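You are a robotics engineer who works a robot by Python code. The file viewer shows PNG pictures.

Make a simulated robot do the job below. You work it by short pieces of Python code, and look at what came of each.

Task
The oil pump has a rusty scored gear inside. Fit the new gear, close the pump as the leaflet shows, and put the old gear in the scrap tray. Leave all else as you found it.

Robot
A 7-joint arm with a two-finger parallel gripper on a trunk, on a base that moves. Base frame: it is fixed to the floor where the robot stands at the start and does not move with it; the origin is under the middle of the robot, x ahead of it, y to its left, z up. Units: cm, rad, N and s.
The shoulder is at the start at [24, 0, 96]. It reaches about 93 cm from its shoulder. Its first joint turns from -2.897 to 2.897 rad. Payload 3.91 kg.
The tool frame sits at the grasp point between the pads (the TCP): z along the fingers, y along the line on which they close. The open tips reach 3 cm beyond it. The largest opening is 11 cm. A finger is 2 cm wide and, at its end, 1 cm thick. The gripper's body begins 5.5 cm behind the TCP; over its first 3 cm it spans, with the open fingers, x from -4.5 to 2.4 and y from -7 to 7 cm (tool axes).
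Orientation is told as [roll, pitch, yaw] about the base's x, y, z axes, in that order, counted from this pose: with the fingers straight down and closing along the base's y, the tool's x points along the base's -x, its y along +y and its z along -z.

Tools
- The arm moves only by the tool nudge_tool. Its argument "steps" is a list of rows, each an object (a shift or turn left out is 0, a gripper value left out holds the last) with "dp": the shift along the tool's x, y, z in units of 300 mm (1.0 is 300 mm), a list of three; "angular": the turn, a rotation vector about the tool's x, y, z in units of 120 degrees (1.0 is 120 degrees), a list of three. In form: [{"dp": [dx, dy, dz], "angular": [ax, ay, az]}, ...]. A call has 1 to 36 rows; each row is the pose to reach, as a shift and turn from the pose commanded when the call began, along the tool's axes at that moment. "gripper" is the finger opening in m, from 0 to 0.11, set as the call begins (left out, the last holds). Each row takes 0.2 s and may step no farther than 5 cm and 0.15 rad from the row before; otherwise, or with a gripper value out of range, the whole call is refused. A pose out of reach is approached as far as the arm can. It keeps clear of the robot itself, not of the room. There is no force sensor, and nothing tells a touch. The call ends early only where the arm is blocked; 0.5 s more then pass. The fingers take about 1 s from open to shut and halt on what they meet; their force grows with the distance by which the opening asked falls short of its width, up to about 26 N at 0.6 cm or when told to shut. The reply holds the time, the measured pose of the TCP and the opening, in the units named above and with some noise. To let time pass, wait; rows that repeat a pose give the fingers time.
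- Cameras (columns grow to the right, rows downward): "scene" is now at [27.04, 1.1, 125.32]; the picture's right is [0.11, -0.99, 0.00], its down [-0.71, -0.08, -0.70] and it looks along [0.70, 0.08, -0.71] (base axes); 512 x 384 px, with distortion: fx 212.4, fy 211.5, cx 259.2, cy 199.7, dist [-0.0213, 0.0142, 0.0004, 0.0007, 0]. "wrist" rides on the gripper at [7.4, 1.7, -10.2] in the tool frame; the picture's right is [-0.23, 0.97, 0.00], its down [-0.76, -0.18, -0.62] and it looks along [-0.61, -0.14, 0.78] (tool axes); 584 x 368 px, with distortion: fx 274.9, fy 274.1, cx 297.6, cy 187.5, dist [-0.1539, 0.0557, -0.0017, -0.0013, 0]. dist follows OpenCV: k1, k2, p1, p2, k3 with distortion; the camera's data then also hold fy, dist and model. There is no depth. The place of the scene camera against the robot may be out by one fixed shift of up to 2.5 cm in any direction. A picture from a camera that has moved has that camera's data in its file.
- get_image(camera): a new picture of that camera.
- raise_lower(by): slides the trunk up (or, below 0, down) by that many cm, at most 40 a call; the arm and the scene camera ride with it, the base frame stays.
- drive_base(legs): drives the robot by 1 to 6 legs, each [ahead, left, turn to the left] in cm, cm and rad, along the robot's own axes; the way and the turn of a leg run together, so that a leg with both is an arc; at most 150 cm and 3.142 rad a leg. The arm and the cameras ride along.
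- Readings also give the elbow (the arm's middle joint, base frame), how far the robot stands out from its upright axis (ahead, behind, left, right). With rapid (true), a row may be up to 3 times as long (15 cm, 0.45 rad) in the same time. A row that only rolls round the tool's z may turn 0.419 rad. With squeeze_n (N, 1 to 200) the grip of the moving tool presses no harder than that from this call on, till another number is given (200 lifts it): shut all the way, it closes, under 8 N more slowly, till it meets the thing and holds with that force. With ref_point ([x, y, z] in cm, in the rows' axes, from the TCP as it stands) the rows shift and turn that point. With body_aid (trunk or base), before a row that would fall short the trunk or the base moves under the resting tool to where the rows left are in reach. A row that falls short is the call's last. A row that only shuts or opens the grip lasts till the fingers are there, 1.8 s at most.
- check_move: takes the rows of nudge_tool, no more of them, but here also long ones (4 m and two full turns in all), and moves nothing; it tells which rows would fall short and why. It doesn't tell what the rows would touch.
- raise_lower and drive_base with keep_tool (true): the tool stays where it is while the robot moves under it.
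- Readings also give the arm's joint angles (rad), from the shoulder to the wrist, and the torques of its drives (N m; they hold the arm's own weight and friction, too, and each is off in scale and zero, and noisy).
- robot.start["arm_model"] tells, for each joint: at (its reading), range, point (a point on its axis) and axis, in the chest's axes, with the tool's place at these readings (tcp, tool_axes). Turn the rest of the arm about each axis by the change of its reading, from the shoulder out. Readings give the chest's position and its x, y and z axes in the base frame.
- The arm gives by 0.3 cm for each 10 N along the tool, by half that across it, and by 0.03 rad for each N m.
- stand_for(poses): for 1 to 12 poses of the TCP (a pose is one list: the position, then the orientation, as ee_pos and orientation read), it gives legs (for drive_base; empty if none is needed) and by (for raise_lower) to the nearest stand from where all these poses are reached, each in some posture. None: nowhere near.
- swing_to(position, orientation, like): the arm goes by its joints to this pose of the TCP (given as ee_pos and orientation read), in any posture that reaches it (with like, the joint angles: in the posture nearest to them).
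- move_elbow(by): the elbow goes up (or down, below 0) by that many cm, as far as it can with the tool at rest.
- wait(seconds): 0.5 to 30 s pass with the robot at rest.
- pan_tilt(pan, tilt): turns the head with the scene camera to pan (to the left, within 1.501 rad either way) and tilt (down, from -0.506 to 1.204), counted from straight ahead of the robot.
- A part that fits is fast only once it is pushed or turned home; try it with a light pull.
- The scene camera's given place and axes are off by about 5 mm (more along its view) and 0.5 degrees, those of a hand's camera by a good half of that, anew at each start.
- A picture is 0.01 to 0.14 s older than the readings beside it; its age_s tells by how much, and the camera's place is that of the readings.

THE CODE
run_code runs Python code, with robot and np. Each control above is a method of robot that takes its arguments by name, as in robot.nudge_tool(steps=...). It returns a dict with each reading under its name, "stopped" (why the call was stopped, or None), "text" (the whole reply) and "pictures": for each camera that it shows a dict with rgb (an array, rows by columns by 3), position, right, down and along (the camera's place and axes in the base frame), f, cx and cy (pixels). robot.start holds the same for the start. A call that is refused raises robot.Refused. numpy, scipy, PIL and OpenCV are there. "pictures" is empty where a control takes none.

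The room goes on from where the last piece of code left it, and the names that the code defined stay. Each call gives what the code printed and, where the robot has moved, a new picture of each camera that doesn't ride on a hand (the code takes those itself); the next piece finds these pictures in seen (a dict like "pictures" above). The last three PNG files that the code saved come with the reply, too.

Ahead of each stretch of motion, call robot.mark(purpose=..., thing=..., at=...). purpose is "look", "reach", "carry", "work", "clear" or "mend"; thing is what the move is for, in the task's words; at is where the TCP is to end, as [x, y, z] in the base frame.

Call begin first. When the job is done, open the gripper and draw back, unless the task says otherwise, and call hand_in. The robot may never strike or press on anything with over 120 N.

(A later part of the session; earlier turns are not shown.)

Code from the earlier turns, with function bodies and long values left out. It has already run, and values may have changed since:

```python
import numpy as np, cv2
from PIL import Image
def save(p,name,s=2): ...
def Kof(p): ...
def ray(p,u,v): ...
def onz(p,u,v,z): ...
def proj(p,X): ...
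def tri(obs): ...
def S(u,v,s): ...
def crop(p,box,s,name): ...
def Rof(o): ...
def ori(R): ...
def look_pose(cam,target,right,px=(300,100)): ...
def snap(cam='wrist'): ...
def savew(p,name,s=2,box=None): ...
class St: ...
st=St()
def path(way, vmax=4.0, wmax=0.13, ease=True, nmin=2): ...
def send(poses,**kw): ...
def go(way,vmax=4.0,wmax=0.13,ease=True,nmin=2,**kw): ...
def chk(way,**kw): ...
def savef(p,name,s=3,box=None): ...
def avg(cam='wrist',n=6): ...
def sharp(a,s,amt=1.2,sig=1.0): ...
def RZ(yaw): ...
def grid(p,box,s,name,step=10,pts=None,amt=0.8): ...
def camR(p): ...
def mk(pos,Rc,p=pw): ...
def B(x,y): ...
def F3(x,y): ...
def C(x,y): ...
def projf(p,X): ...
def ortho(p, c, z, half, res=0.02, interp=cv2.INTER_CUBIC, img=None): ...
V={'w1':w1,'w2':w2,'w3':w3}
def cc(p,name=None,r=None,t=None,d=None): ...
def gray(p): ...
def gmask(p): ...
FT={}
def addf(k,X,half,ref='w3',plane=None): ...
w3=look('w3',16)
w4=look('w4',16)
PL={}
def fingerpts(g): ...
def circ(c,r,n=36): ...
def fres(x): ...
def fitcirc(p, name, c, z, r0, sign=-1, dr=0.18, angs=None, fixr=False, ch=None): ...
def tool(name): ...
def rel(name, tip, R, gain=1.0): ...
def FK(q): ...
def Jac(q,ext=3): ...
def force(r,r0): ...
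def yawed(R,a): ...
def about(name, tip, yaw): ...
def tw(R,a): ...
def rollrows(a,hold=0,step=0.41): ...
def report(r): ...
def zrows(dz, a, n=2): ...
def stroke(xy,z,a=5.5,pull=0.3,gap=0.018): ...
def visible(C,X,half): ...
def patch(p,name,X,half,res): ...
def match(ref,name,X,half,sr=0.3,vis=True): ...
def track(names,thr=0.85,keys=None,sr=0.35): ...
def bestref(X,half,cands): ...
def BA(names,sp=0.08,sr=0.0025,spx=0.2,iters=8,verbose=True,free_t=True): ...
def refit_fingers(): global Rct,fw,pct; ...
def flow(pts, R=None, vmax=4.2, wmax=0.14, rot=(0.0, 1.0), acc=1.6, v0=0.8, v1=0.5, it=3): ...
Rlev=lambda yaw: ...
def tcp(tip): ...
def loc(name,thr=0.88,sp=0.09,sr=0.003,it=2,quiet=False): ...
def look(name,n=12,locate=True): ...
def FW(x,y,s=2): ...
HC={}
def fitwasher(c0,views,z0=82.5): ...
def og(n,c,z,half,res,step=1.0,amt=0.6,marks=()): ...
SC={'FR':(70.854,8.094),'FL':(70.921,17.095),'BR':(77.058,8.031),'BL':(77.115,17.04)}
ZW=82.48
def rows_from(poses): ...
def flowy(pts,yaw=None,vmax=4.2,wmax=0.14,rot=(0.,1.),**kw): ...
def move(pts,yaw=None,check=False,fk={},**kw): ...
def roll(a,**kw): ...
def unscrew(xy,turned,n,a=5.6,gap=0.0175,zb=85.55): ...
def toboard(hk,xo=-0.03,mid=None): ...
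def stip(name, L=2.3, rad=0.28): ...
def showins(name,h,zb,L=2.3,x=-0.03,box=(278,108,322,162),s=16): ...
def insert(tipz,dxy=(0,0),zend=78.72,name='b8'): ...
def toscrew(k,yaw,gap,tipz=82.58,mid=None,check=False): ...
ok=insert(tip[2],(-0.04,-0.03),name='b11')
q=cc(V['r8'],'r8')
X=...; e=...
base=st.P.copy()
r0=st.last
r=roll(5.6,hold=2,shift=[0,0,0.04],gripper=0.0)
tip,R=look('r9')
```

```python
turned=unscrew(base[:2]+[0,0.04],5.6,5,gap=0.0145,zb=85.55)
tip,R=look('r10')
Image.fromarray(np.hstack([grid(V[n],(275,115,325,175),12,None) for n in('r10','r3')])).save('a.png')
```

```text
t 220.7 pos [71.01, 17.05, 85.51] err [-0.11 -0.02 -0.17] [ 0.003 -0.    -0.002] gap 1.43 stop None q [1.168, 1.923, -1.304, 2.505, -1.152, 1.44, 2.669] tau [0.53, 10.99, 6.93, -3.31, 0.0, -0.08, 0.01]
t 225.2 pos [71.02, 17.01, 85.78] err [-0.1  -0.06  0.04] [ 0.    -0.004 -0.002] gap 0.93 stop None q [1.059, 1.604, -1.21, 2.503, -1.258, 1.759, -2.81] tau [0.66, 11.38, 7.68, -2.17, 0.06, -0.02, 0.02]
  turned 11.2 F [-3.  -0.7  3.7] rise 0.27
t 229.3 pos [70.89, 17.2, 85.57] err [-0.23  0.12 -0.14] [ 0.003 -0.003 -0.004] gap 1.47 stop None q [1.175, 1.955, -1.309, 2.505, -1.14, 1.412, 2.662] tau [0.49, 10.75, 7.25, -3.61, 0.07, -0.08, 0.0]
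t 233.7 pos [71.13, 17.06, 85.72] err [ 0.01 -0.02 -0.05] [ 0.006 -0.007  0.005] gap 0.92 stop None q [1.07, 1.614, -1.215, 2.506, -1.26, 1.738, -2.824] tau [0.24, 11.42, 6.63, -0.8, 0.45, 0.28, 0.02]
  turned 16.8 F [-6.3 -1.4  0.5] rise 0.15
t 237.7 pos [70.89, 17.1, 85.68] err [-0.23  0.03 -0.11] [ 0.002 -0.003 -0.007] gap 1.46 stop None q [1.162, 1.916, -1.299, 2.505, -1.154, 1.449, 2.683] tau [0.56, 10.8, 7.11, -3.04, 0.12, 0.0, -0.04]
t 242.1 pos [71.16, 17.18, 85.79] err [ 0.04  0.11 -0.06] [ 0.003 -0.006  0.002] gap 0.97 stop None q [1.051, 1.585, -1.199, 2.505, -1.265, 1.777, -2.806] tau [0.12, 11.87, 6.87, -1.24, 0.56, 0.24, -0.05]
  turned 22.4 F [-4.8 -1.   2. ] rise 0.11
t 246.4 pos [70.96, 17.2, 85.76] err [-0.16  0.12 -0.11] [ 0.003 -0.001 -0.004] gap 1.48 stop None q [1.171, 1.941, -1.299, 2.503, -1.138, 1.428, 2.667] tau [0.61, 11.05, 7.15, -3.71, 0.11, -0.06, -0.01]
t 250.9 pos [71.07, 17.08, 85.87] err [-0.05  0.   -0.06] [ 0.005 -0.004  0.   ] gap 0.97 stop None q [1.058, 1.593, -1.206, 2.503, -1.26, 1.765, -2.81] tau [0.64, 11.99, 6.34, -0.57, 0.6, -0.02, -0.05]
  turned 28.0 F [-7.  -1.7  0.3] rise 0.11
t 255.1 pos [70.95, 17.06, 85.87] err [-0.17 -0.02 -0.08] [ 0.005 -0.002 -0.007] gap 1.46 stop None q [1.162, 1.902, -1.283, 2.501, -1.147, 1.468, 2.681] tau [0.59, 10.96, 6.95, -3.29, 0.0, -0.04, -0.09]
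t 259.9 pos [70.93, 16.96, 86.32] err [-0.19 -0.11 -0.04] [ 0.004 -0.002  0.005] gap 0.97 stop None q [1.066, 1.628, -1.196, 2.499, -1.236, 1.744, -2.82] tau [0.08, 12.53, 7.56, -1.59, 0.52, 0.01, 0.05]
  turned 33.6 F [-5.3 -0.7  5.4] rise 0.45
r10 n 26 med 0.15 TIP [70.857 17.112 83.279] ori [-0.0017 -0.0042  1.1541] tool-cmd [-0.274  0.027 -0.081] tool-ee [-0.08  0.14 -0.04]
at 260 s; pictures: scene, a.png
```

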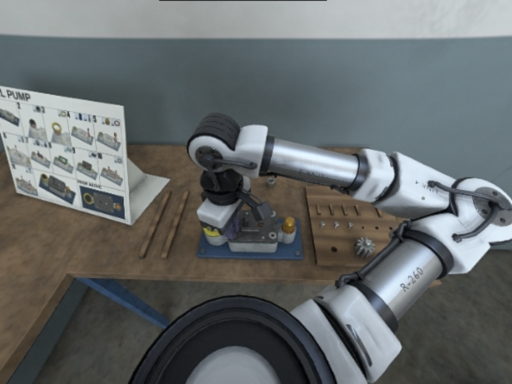

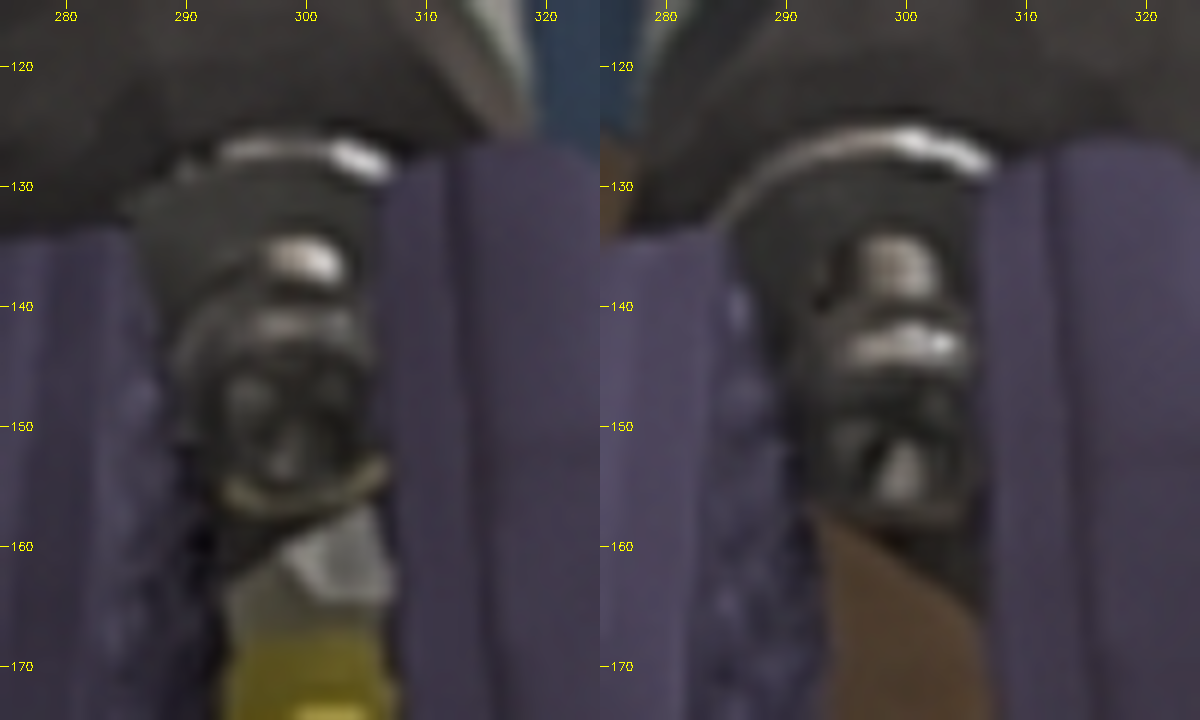

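```python
r0=st.last
r=go([(st.P+[0.04,0,0.5],st.R)],vmax=0.25,ease=False);print(force(r,r0))
tip,R=look('r11')
Image.fromarray(np.hstack([grid(V[n],(275,115,325,175),12,None) for n in('r10','r11')])).save('a.png')
```

```text
t 261.0 pos [71.06, 17.03, 86.9] err [-0.1  -0.04  0.04] [ 0.004 -0.     0.005] gap 0.97 stop None q [1.063, 1.635, -1.18, 2.489, -1.216, 1.751, -2.82] tau [0.23, 12.5, 7.24, -2.16, 0.11, 0.1, 0.05]
(array([ 2.2, -0.3, -1.9]), array([ 2.5 , -0.18, -1.47, -0.06,  0.19,  0.01]))
r11 n 26 med 0.16 TIP [70.919 17.132 83.885] ori [ 1.0000e-03 -2.1000e-03  1.1536e+00] tool-cmd [-0.242  0.05   0.025] tool-ee [-0.14  0.1  -0.01]
at 261 s; pictures: scene, a.png
```

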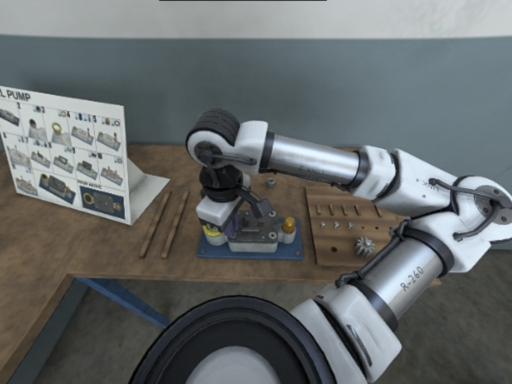

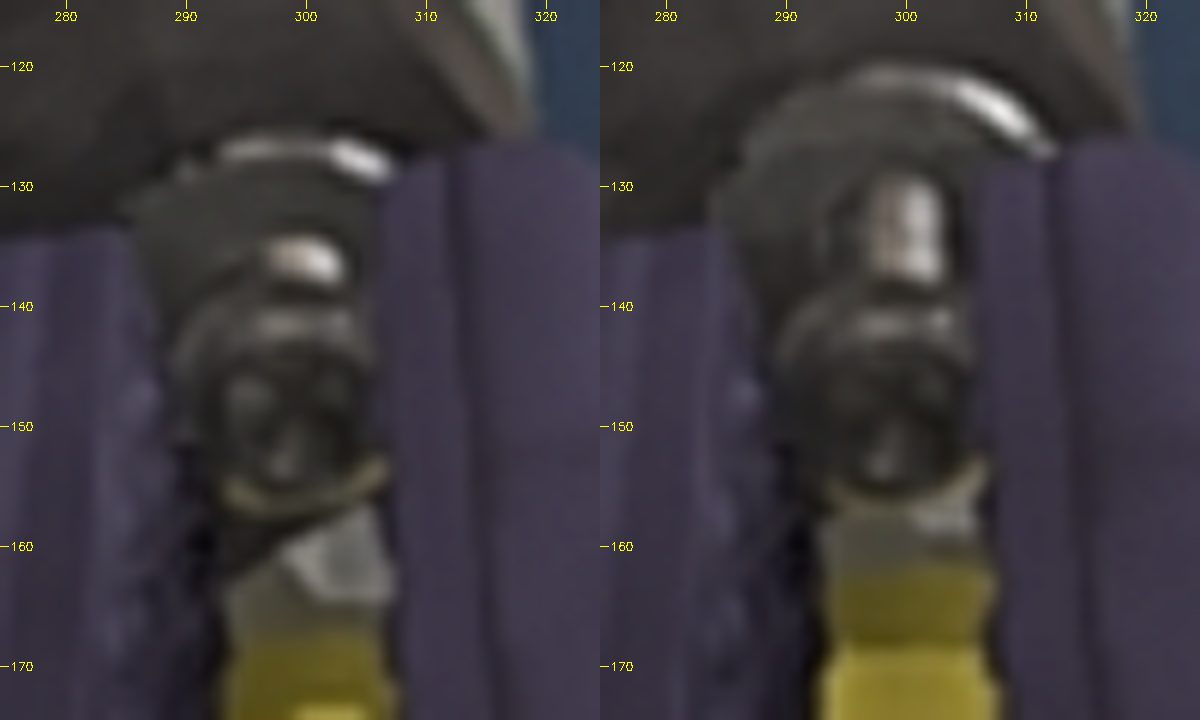

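```python
pts=toboard('h3',xo=0.0,mid=[[71.5,9,92.5]]);pts[-1]=pts[-1]+[0,-0.03,0.1]
r=move(pts,0,fk=dict(rot=(0.15,0.85),v0=0.8,v1=0.3,acc=1.1))
tip,R=look('b13')
Image.fromarray(showins('b13',HC['h3'],PL['b'],L=2.42,x=0.0)).save('a.png');savef(V['b13'],'w.png',2)
```

```text
t 264.4 pos [76.89, -15.78, 83.38] err [-0.07  0.08 -0.09] [0.006 0.001 0.001] gap 0.97 stop None q [1.728, 1.658, -1.415, 2.033, -1.421, 1.67, -2.822] tau [0.2, 14.71, 9.69, -0.89, 0.04, -0.01, -0.04]
b13 n 7 med 0.12 TIP [ 76.823 -15.741  80.407] ori [0.001  0.003  0.0019] tool-cmd [-0.126  0.114 -0.063] tool-ee [-0.06  0.04  0.03]
screw tip [ 76.816 -15.738  77.987] hole-tip [-0.058 -0.029 -0.502]
at 264 s; pictures: scene, a.png, w.png
```

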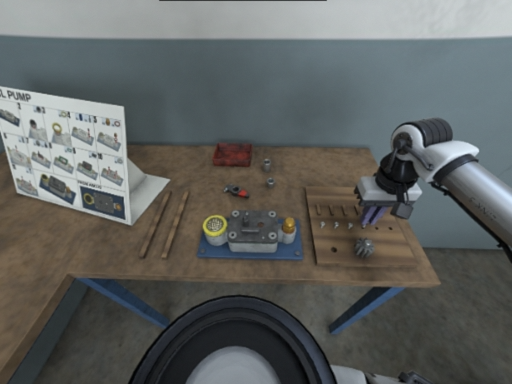

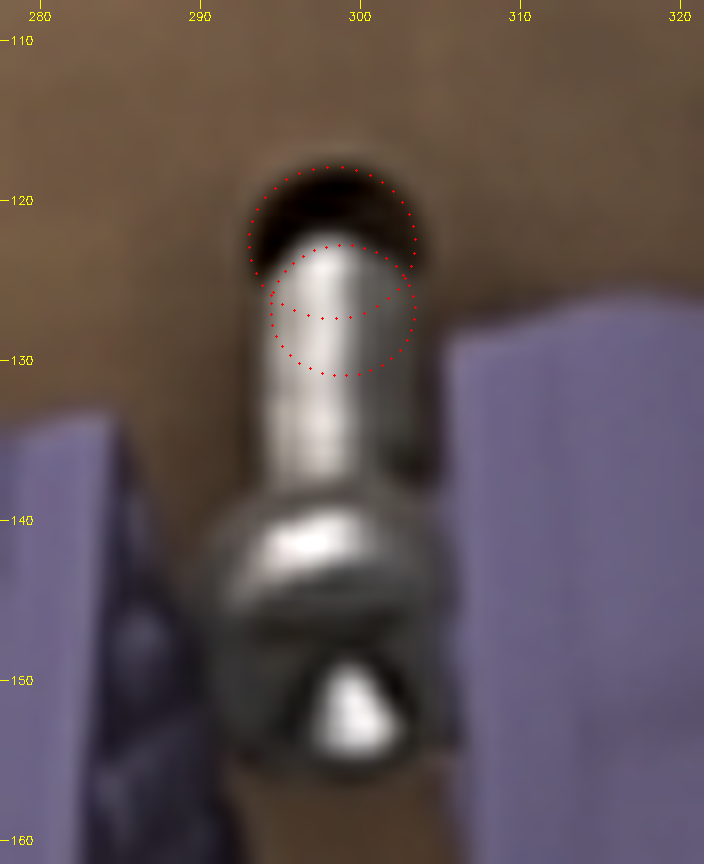

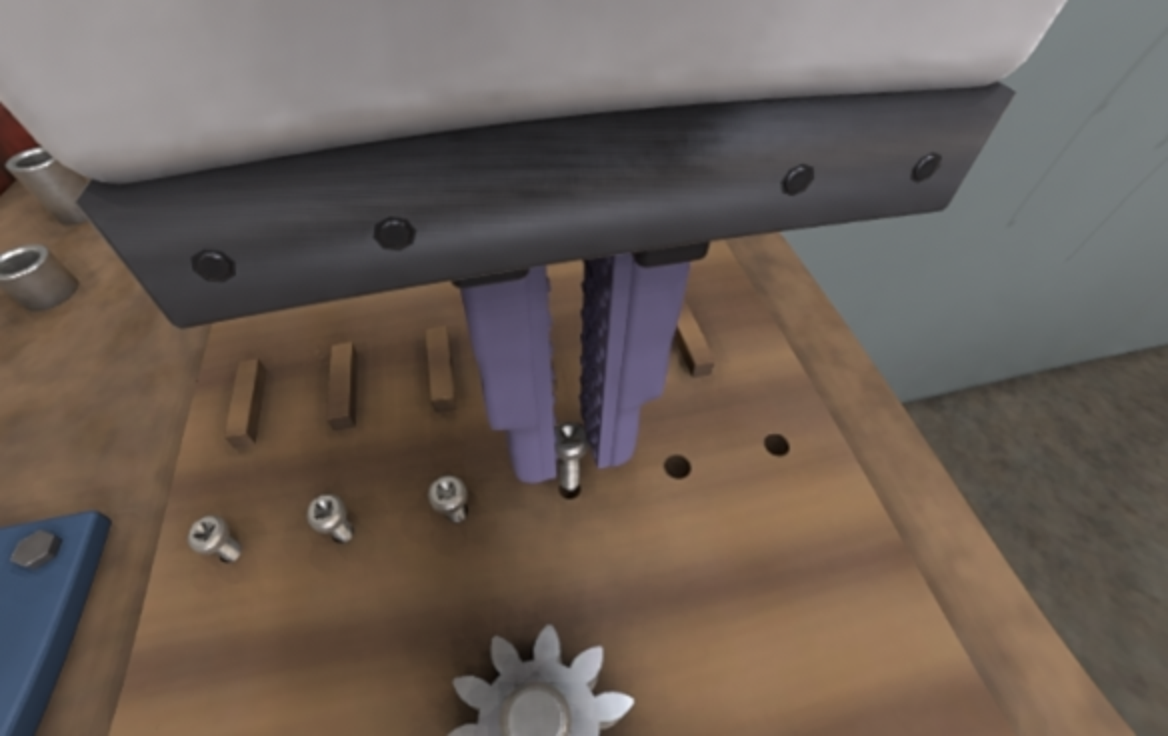

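```python
ok=insert(tip[2]-0.12,(-0.03,0.0),zend=78.85,name='b14');print(ok)
look('b15',6)
Image.fromarray(np.hstack([grid(V[n],(275,115,325,170),14,None) for n in('b14','b15')])).save('a.png')
Image.fromarray(np.vstack([og(n,(83,-13),78.1,(3,10.5),0.02) for n in('b13','b10','b7','b1','w4')])).save('b.png')
```

```text
t 265.4 pos [76.73, -15.82, 82.46] err [-0.2   0.04 -0.12] [0.006 0.001 0.003] gap 0.97 stop None q [1.731, 1.648, -1.433, 2.039, -1.436, 1.66, -2.824] tau [0.09, 14.46, 9.49, -0.65, -0.03, -0.11, 0.07]
[ 0.2  0.3 -0.7]
b14 n 4 med 0.07 TIP [ 76.757 -15.871  79.454] ori [0.0037 0.0016 0.004 ] tool-cmd [-0.166 -0.025 -0.129] tool-ee [ 0.03 -0.06 -0.01]
t 266.3 pos [76.9, -15.83, 81.82] err [-0.03  0.03 -0.16] [0.006 0.001 0.003] gap 0.97 stop None q [1.733, 1.639, -1.445, 2.04, -1.449, 1.651, -2.824] tau [0.36, 14.75, 9.8, -0.36, -0.08, -0.12, 0.0]
[-0.6  0.5  0.5]
True
b15 n 3 med 0.06 TIP [ 76.772 -15.857  78.882] ori [0.0023 0.0016 0.003 ] tool-cmd [-0.152 -0.006 -0.097] tool-ee [-0.12 -0.03  0.06]
at 266 s; pictures: scene, a.png, b.png
```

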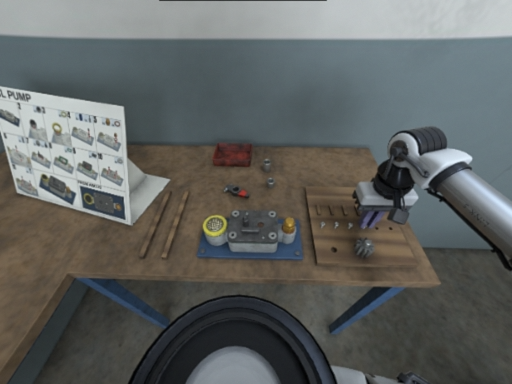

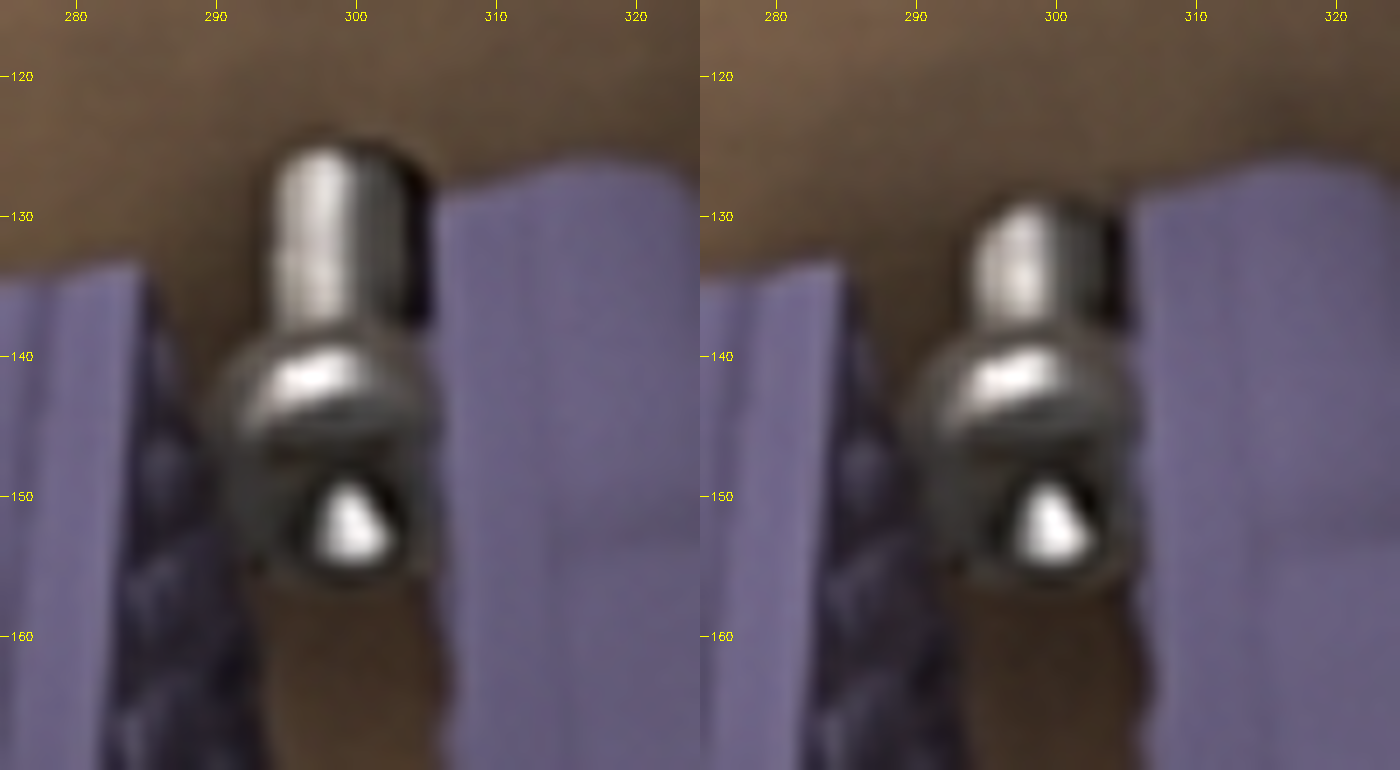

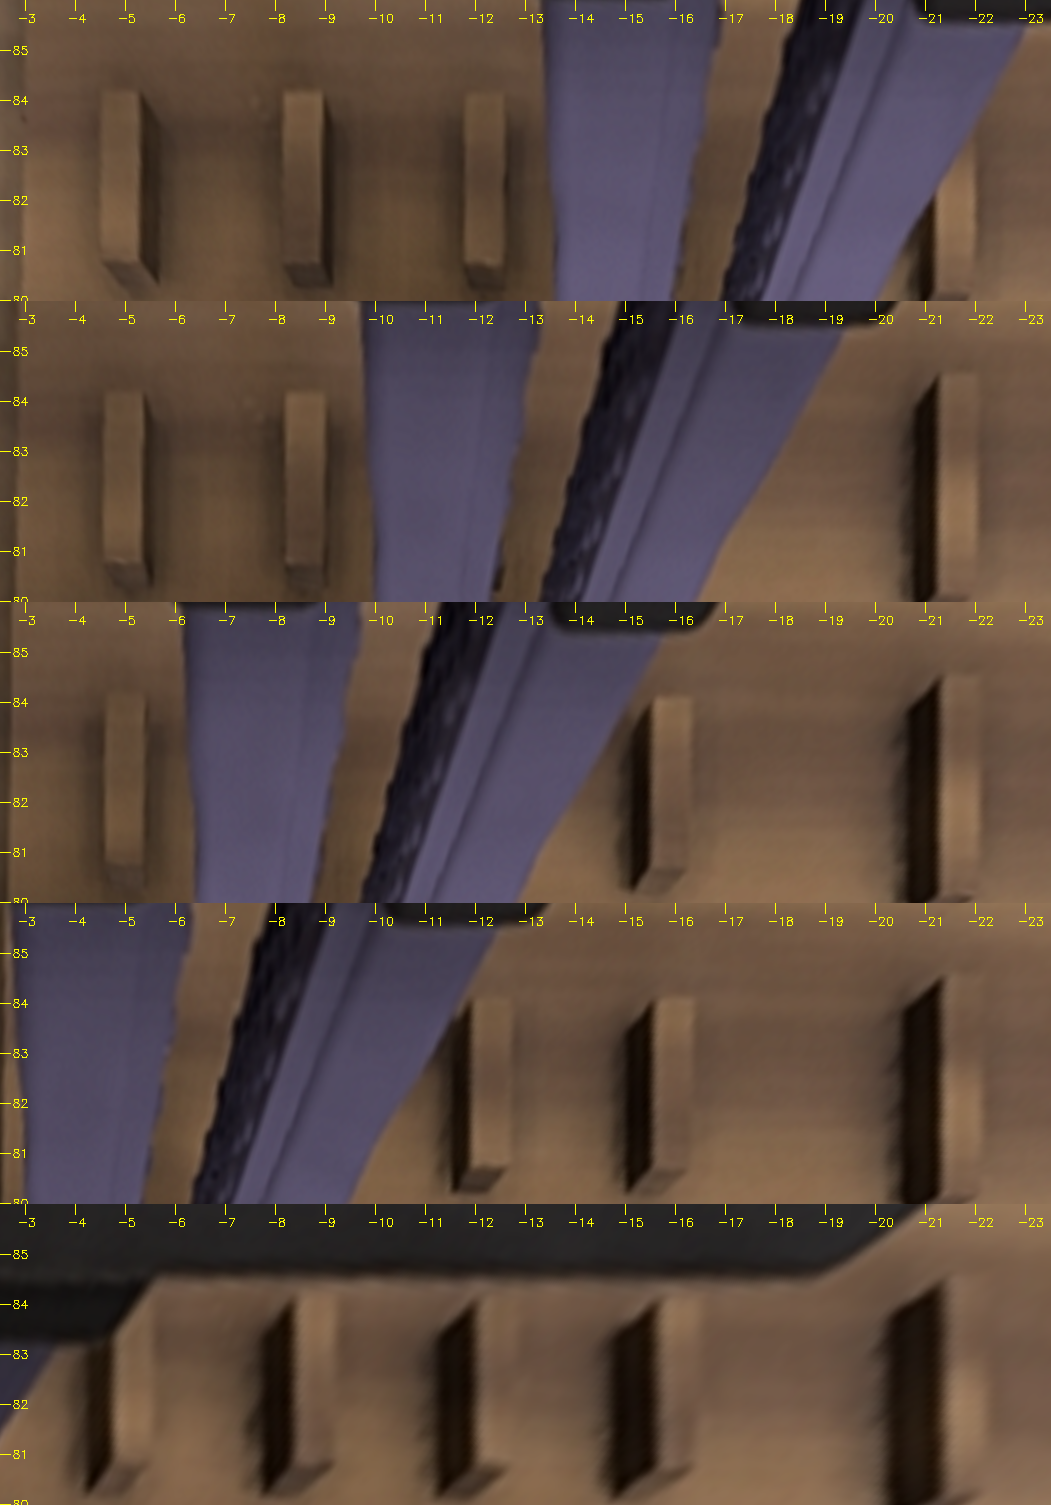

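```python
RIB=[(82.33,-5.02),(82.33,-8.62),(82.33,-12.22),(82.33,-15.82)];ZR=78.28
WY={'FR':0.75,'BL':0.78,'FL':-0.78,'BR':-0.78}
def towasher(k,tipz=82.6,check=False,**kw):
    T=tcp([*SC[k],tipz])
    pts=[st.P+[0,0,6.5],[st.P[0]*.8+T[0]*.2,min(st.P[1]+4.5,-1),91.0]]+([[T[0],10,91.3]] if k[1]=='L' else [])+[T+[0,0,5.3],T]
    fk=dict(rot=(0.15,0.85),v1=0.3,acc=1.2)
    if not check: robot.mark(purpose='reach',thing='washer',at=[float(x) for x in T])
    return move(pts,WY[k],check=check,fk=fk,**kw)
towasher('FR',check=True)
robot.mark(purpose='clear',thing='cover screw',at=[float(x) for x in st.P])
send([(st.P,st.R)],gripper=0.025)
r=towasher('FR')
tip,R=look('a1')
print(fitcirc(V['a1'],'a1',SC['FR'],ZW,0.91,dr=0.2))
grid(V['a1'],(245,105,350,185),12,'a.png')
```

```text
12 every row is in reach
[[76.9, -15.9, 82.8], [76.9, -15.9, 84.7], [76.8, -15.4, 87.8], [76.0, -12.4, 90.2], [75.1, -8.4, 90.8], [74.1, -4.5, 91.0], [73.1, -0.5, 91.0], [72.2, 3.5, 90.7], [71.3, 7.0, 89.7], [71.1, 8.0, 87.4], [71.1, 8.0, 86.0], [71.1, 8.0, 85.7]]
t 267.0 pos [76.9, -15.84, 81.81] err [-0.03  0.02 -0.17] [0.006 0.001 0.003] gap 2.48 stop None q [1.733, 1.639, -1.445, 2.04, -1.449, 1.651, -2.824] tau [0.19, 15.38, 9.53, -0.73, 0.03, -0.04, -0.01]
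t 269.7 pos [70.93, 8.17, 85.61] err [-0.12  0.14 -0.06] [-0.001  0.003 -0.004] gap 2.48 stop None q [1.442, 1.751, -1.248, 2.51, -1.203, 1.614, -2.78] tau [0.3, 11.56, 7.54, -2.46, 0.07, -0.01, 0.02]
a1 n 25 med 0.11 TIP [70.757  8.193 82.698] ori [6.000e-04 2.900e-03 7.466e-01] tool-cmd [-0.29   0.164  0.028] tool-ee [-0.17  0.03  0.09]
(array([70.91369938,  8.05246139]), np.float64(0.9183419718324425), np.float64(0.01095754673922289))
at 270 s; pictures: scene, a.png
```

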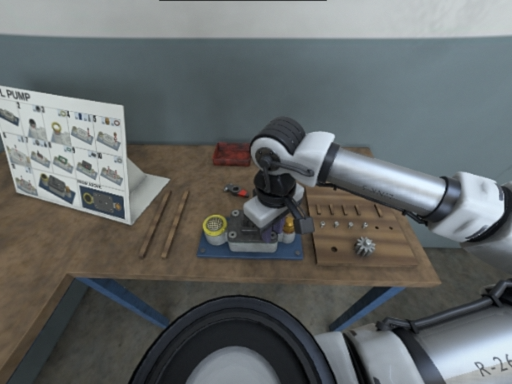

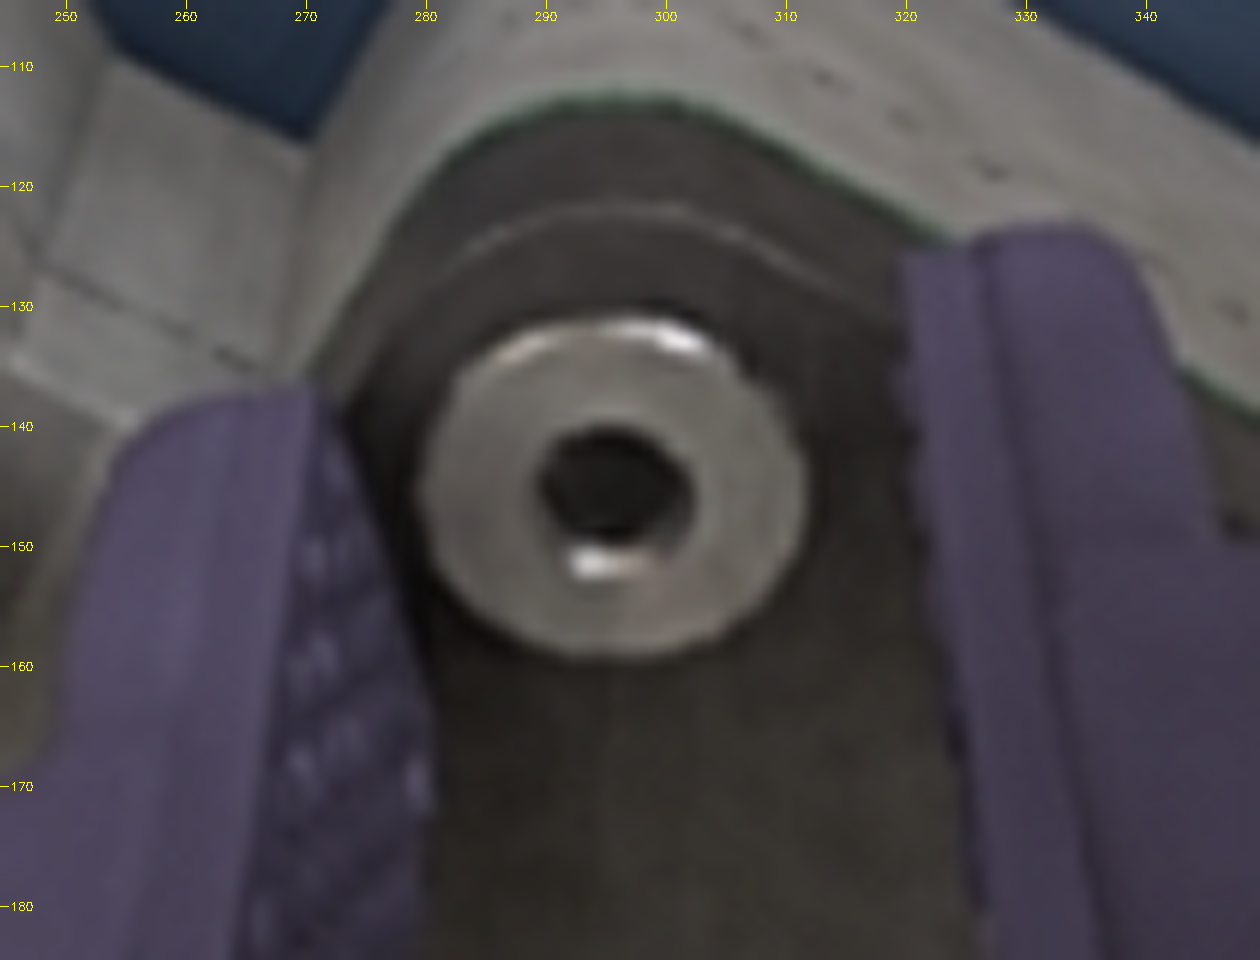

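```python
r0=st.last
r=send([(st.P+[0.12,-0.11,-0.15],st.R),(st.P+[0.12,-0.11,-0.4],st.R),(st.P+[0.12,-0.11,-0.56],st.R)]);print(force(r,r0))
tip,R=look('a2')
grid(V['a2'],(245,105,350,185),12,'a.png')
```

```text
t 270.5 pos [71.03, 8.01, 85.34] err [-0.14  0.09  0.23] [ 0.002  0.001 -0.006] gap 2.48 stop None q [1.445, 1.744, -1.262, 2.506, -1.218, 1.613, -2.789] tau [0.72, 10.73, 5.62, -1.67, -0.26, -0.13, 0.04]
(array([ 0.9, -0.6, -8.3]), array([-0.28, -1.58, -8.67,  0.38, -0.42,  0.  ]))
a2 n 20 med 0.2 TIP [70.943  7.934 82.392] ori [-1.000e-04  2.000e-03  7.454e-01] tool-cmd [-0.227  0.015  0.282] tool-ee [-0.08 -0.07  0.05]
at 271 s; pictures: scene, a.png
```

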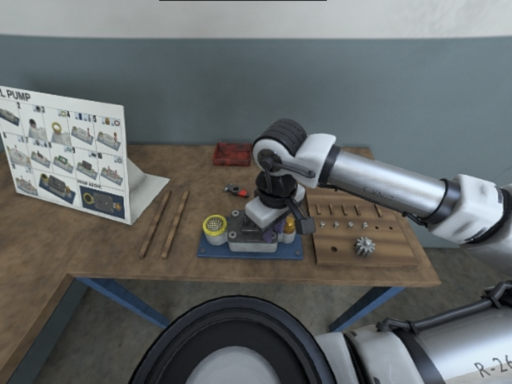

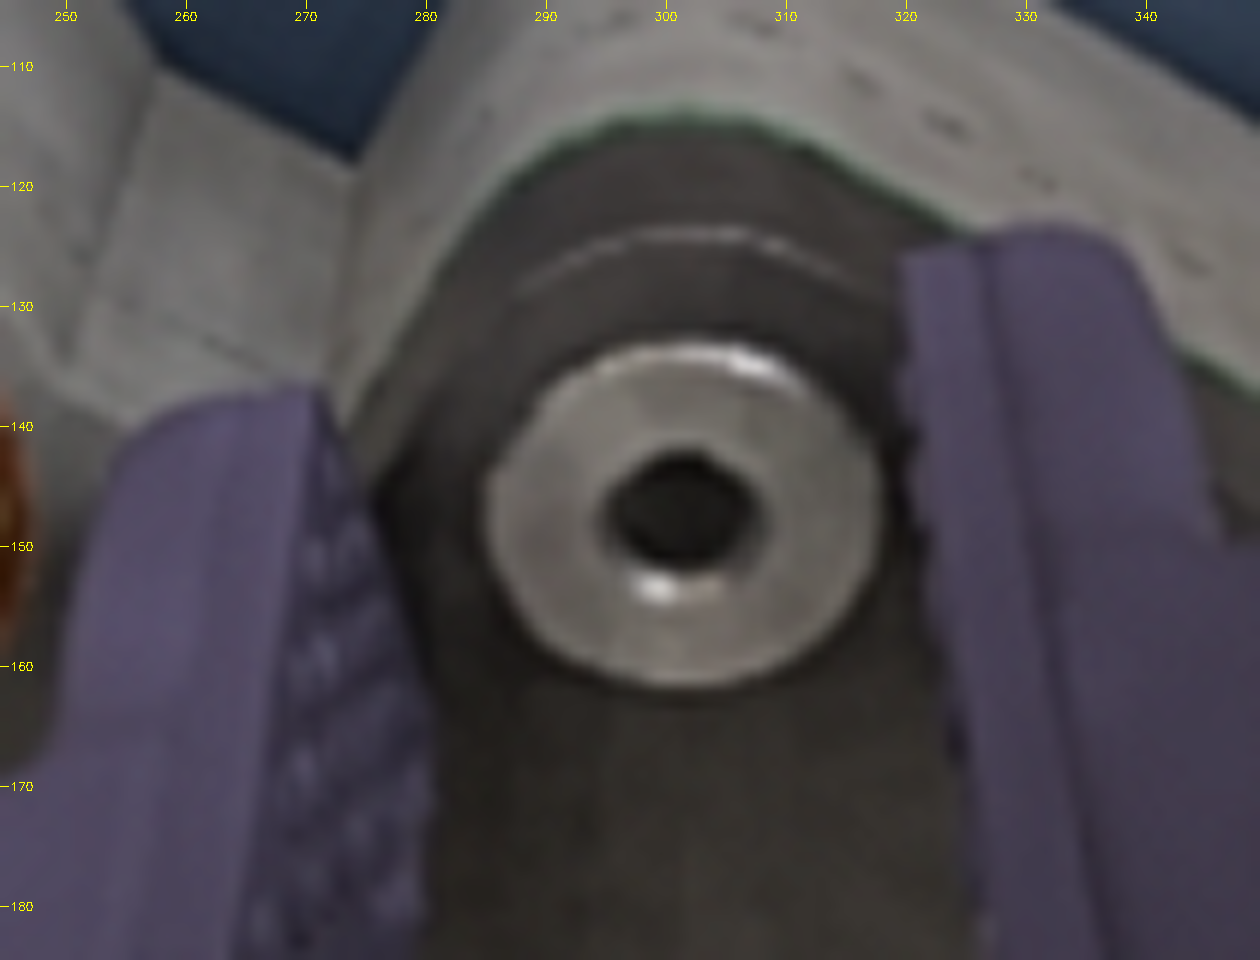

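```python
r=send([(st.P+[0,0.03,0.1],st.R)]*3,gripper=0.0,squeeze_n=14)
tip,R=look('a3',6)
robot.mark(purpose='carry',thing='washer',at=[82.5,-5.1,81.4])
if 1.5<r['finger_gap']<1.95:
    r=go([(st.P+[0,0,1.2],st.R)],vmax=0.6,ease=False)
    tip,R=look('a4')
    Image.fromarray(np.hstack([grid(V[n],(265,105,335,175),12,None) for n in('a3','a4')])).save('a.png')
```

```text
t 271.5 pos [70.97, 7.92, 85.41] err [-0.2  -0.03  0.2 ] [ 0.004 -0.001 -0.002] gap 1.7 stop None q [1.447, 1.742, -1.26, 2.508, -1.22, 1.611, -2.791] tau [-0.24, 11.38, 5.75, -2.14, -0.03, -0.03, 0.08]
a3 n 22 med 0.17 TIP [70.945  8.011 82.407] ori [4.000e-04 4.000e-04 7.492e-01] tool-cmd [-0.227  0.057  0.197] tool-ee [-0.02  0.09 -0.  ]
t 272.5 pos [71.13, 8.05, 86.31] err [-0.04  0.1  -0.1 ] [ 0.004 -0.001 -0.002] gap 1.71 stop None q [1.445, 1.752, -1.227, 2.498, -1.187, 1.627, -2.794] tau [-0.41, 12.33, 7.49, -2.88, 0.14, 0.1, -0.06]
a4 n 28 med 0.11 TIP [70.943  8.017 83.437] ori [-2.000e-04 -1.100e-03  7.496e-01] tool-cmd [-0.234  0.061  0.027] tool-ee [-0.19 -0.04  0.13]
at 273 s; pictures: scene, a.png
```

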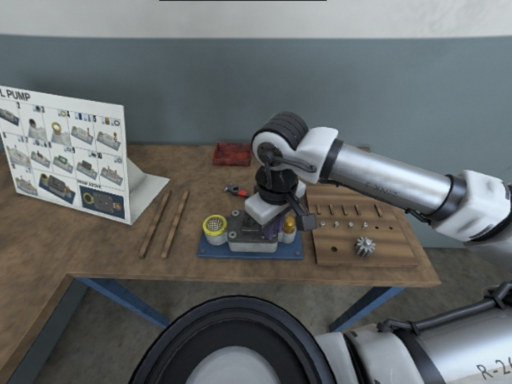

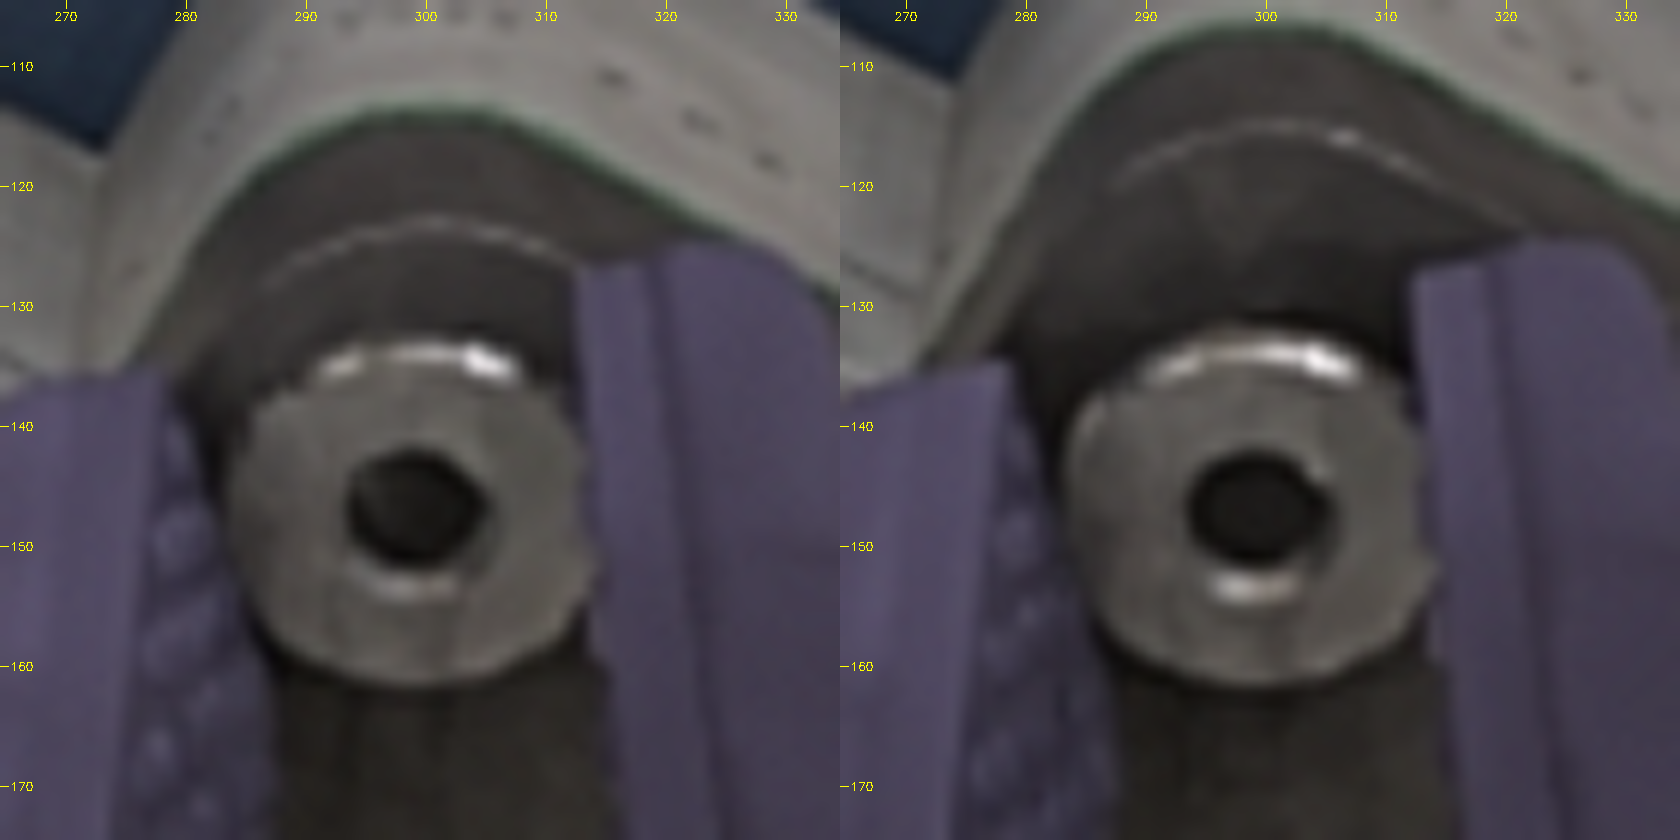

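```python
for k in('h0','h1','h2','h3'):FT[k]['dead']=True
OFFB=np.array([-0.16,0.08,-0.07])
def torib(i,tipz=78.65,mid=[]):
    T=np.array([*RIB[i],tipz+3])-OFFB
    robot.mark(purpose='carry',thing='washer',at=[float(x) for x in T])
    up=st.P.copy();up[2]=90.6
    pts=[up]+mid+[[T[0]-0.8,T[1]+2.5,89.5],T+[0,0,4.5],T]
    return move(pts,0,fk=dict(rot=(0.15,0.85),v1=0.3,acc=1.2))
r=torib(0)
tip,R=look('a5')
grid(V['a5'],(245,95,350,185),11,'a.png');savef(V['a5'],'w.png',2)
```

```text
t 275.2 pos [82.44, -5.0, 81.65] err [-0.05  0.1  -0.07] [ 0.006  0.004 -0.003] gap 1.71 stop None q [1.473, 1.721, -1.496, 2.079, -1.4, 1.566, -2.525] tau [0.72, 14.99, 9.55, -1.0, 0.07, 0.09, -0.03]
a5 n 16 med 0.26 TIP [82.328 -5.014 78.601] ori [ 0.0021  0.0044 -0.0022] tool-cmd [-0.149  0.08  -0.119] tool-ee [-0.1  -0.02 -0.05]
at 275 s; pictures: scene, a.png, w.png
```

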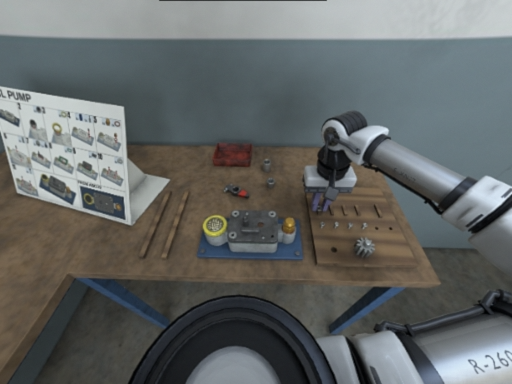

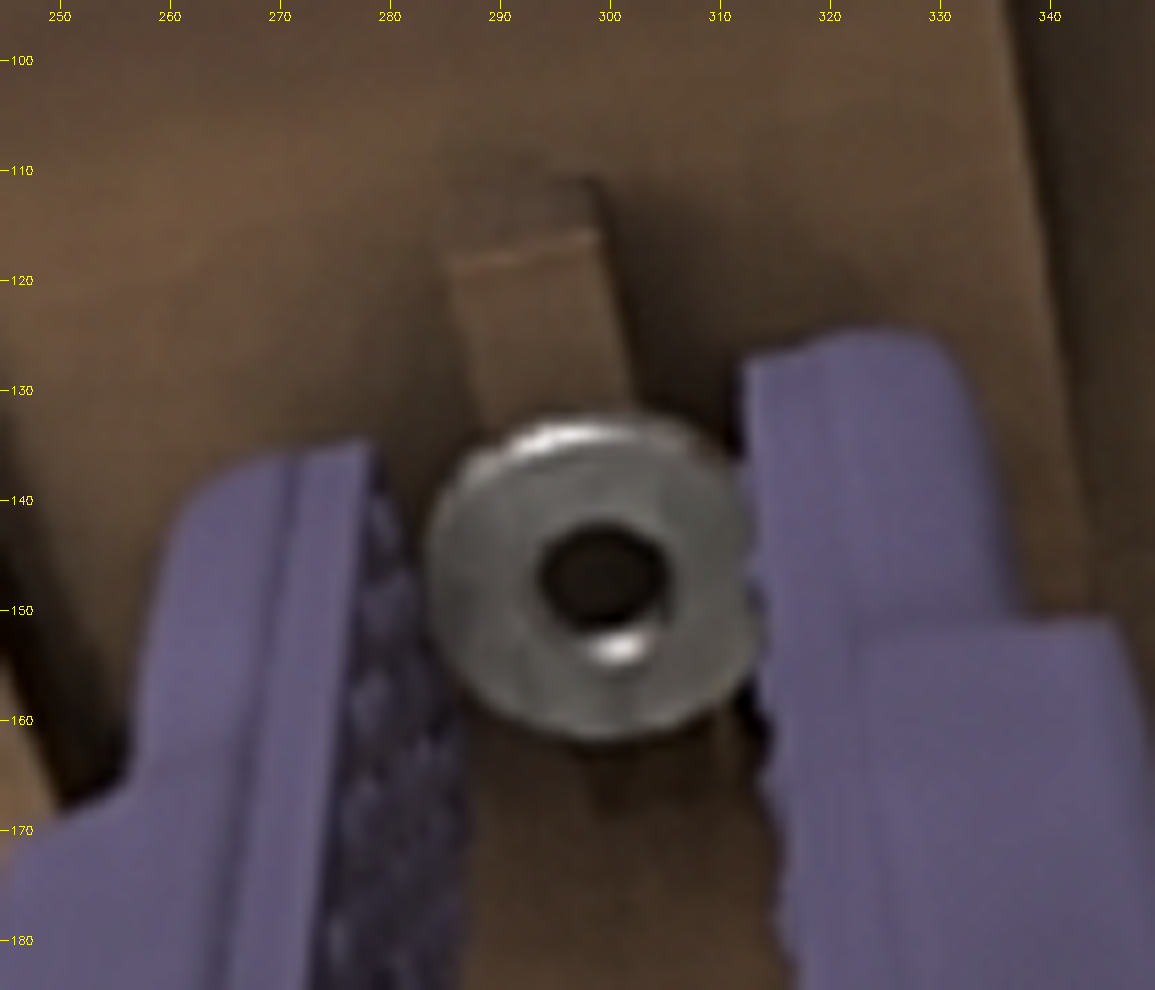

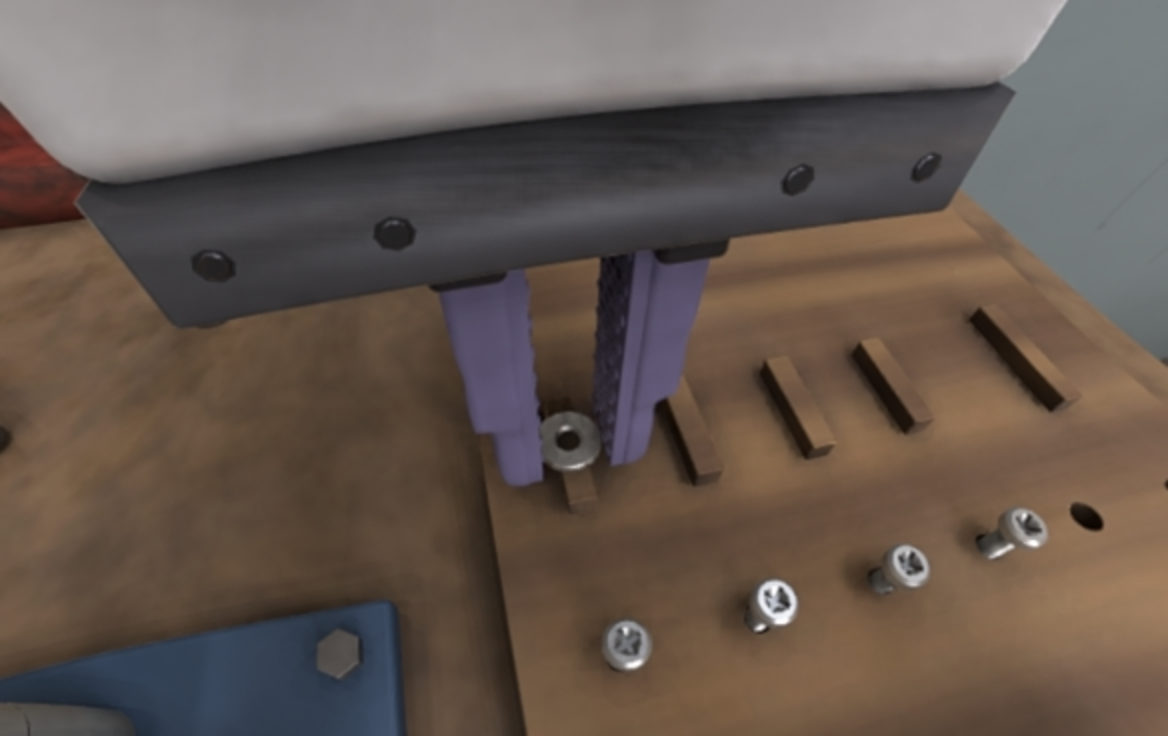

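```python
WR={}
def setwasher(i,tip,name):
    r0=st.last
    d=np.array([0,RIB[i][1]-tip[1] if abs(RIB[i][1]-tip[1])>0.07 else 0,78.33-tip[2]])
    r=send([(st.P+d*[1,1,.6],st.R),(st.P+d,st.R)]);print(force(r,r0)[0])
    robot.mark(purpose='clear',thing='washer',at=[float(x) for x in st.P])
    r=send([(st.P,st.R)],gripper=0.025)
    tip,R=look(name,8)
    c,rr,e=fitcirc(V[name],name,tip[:2],ZR+0.2,0.91,dr=0.2);print('washer',c,rr,e);WR[i]=c
    return grid(V[name],(255,105,345,180),8,None)
Image.fromarray(setwasher(0,tip,'a6')).save('a.png')
```

```text
t 275.7 pos [82.41, -5.02, 81.37] err [-0.08  0.08 -0.08] [ 0.006  0.004 -0.003] gap 1.71 stop None q [1.473, 1.717, -1.499, 2.079, -1.405, 1.564, -2.525] tau [0.59, 13.95, 8.57, -0.85, -0.09, -0.15, 0.0]
[ 1.   0.3 -3.7]
t 276.5 pos [82.35, -5.1, 81.31] err [-0.14  0.   -0.14] [ 0.004  0.004 -0.003] gap 2.48 stop None q [1.473, 1.717, -1.501, 2.08, -1.407, 1.562, -2.524] tau [0.41, 14.62, 9.57, -0.94, -0.03, -0.01, 0.0]
a6 n 16 med 0.39 TIP [82.323 -5.037 78.316] ori [ 0.0014  0.0046 -0.003 ] tool-cmd [-0.154  0.059 -0.133] tool-ee [-0.01  0.06  0.01]
washer [82.36043396 -5.02001909] 0.9298242961245285 0.01262608026572859
at 277 s; pictures: scene, a.png
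```

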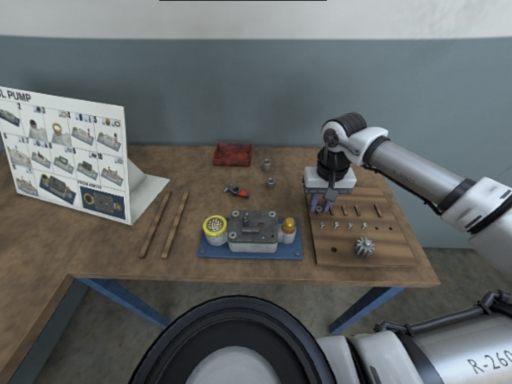

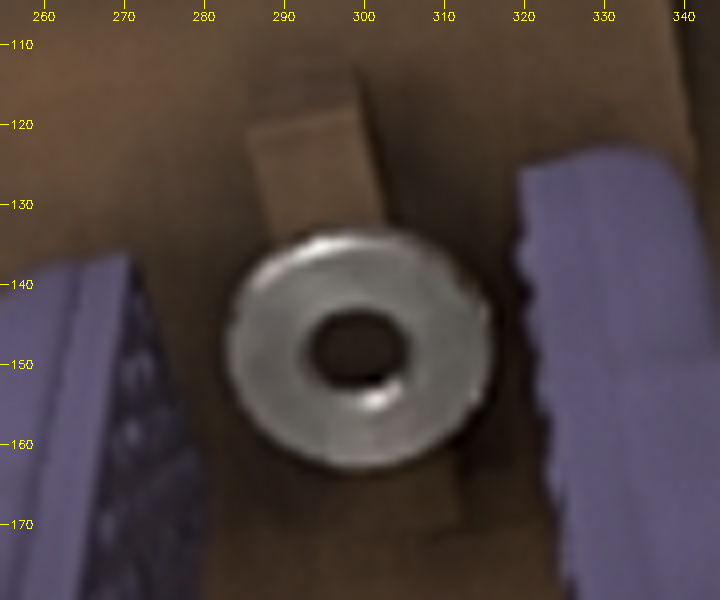

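```python
def pickwasher(k,name):
    r=towasher(k,tipz=82.62)
    tip,R=look(name)
    c,rr,e=fitcirc(V[name],name,SC[k],ZW,0.91,dr=0.22);print('washer',c.round(3),round(rr,3),round(e,3))
    a=grid(V[name],(255,105,345,180),8,None)
    if abs(rr-0.92)>0.05 or np.linalg.norm(c-tip[:2])>0.45: Image.fromarray(a).save('a.png');return False
    d=np.r_[(c-tip[:2])*0.7,82.2-tip[2]];r0=st.last
    r=send([(st.P+d*[1,1,.3],st.R),(st.P+d*[1,1,.7],st.R),(st.P+d,st.R)]);print(force(r,r0)[0])
    tip,R=look(name+'b',6)
    if tip[2]>82.47: Image.fromarray(a).save('a.png');print('high');return False
    r=send([(st.P,st.R)]*3,gripper=0.0,squeeze_n=14)
    look(name+'c',6,locate=False)
    Image.fromarray(np.hstack([a,grid(V[name+'c'],(255,105,345,180),8,None)])).save('a.png')
    return 1.55<r['finger_gap']<1.9
ok=pickwasher('BR','a7')
if ok:
    r=torib(1);tip,R=look('a8');grid(V['a8'],(245,95,350,185),8,'b.png')
```

```text
t 279.2 pos [77.37, 8.2, 85.68] err [ 0.11  0.23 -0.01] [-0.001  0.     0.003] gap 2.48 stop None q [1.34, 1.857, -1.37, 2.328, -1.229, 1.52, -1.354] tau [0.23, 12.05, 8.01, -1.81, -0.06, -0.1, -0.03]
a7 n 17 med 0.23 TIP [77.11   8.139 82.653] ori [-0.0033 -0.0042 -0.7761] tool-cmd [-0.15   0.184 -0.038] tool-ee [-0.26 -0.05 -0.03]
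washer [77.096  8.023] 0.906 0.008
t 279.8 pos [77.21, 7.92, 85.31] err [-0.04  0.03  0.07] [-0.001 -0.002  0.003] gap 2.51 stop None q [1.346, 1.852, -1.375, 2.334, -1.236, 1.517, -1.356] tau [0.33, 11.29, 6.18, -0.98, 0.14, -0.01, -0.03]
[-0.6 -0.1 -5.8]
a7b n 18 med 0.33 TIP [77.055  8.011 82.368] ori [-0.0022 -0.0047 -0.7766] tool-cmd [-0.198  0.136  0.13 ] tool-ee [-0.16  0.11  0.06]
t 281.2 pos [77.17, 7.89, 85.31] err [-0.08  0.    0.07] [ 0.002 -0.003  0.002] gap 1.72 stop None q [1.347, 1.852, -1.374, 2.334, -1.236, 1.515, -1.358] tau [0.16, 11.72, 6.59, -1.54, 0.05, -0.12, 0.02]
t 283.9 pos [82.26, -8.61, 81.63] err [-0.23  0.09 -0.09] [ 0.002 -0.001  0.   ] gap 1.72 stop None q [1.513, 1.604, -1.428, 2.03, -1.477, 1.684, -2.615] tau [-0.26, 14.7, 9.57, -0.46, -0.01, -0.09, 0.01]
a8 n 21 med 0.29 TIP [82.164 -8.695 78.691] ori [ 0.0002 -0.0025  0.0009] tool-cmd [-0.333  0.004 -0.029] tool-ee [-0.1  -0.09  0.06]
at 284 s; pictures: scene, a.png, b.png
```

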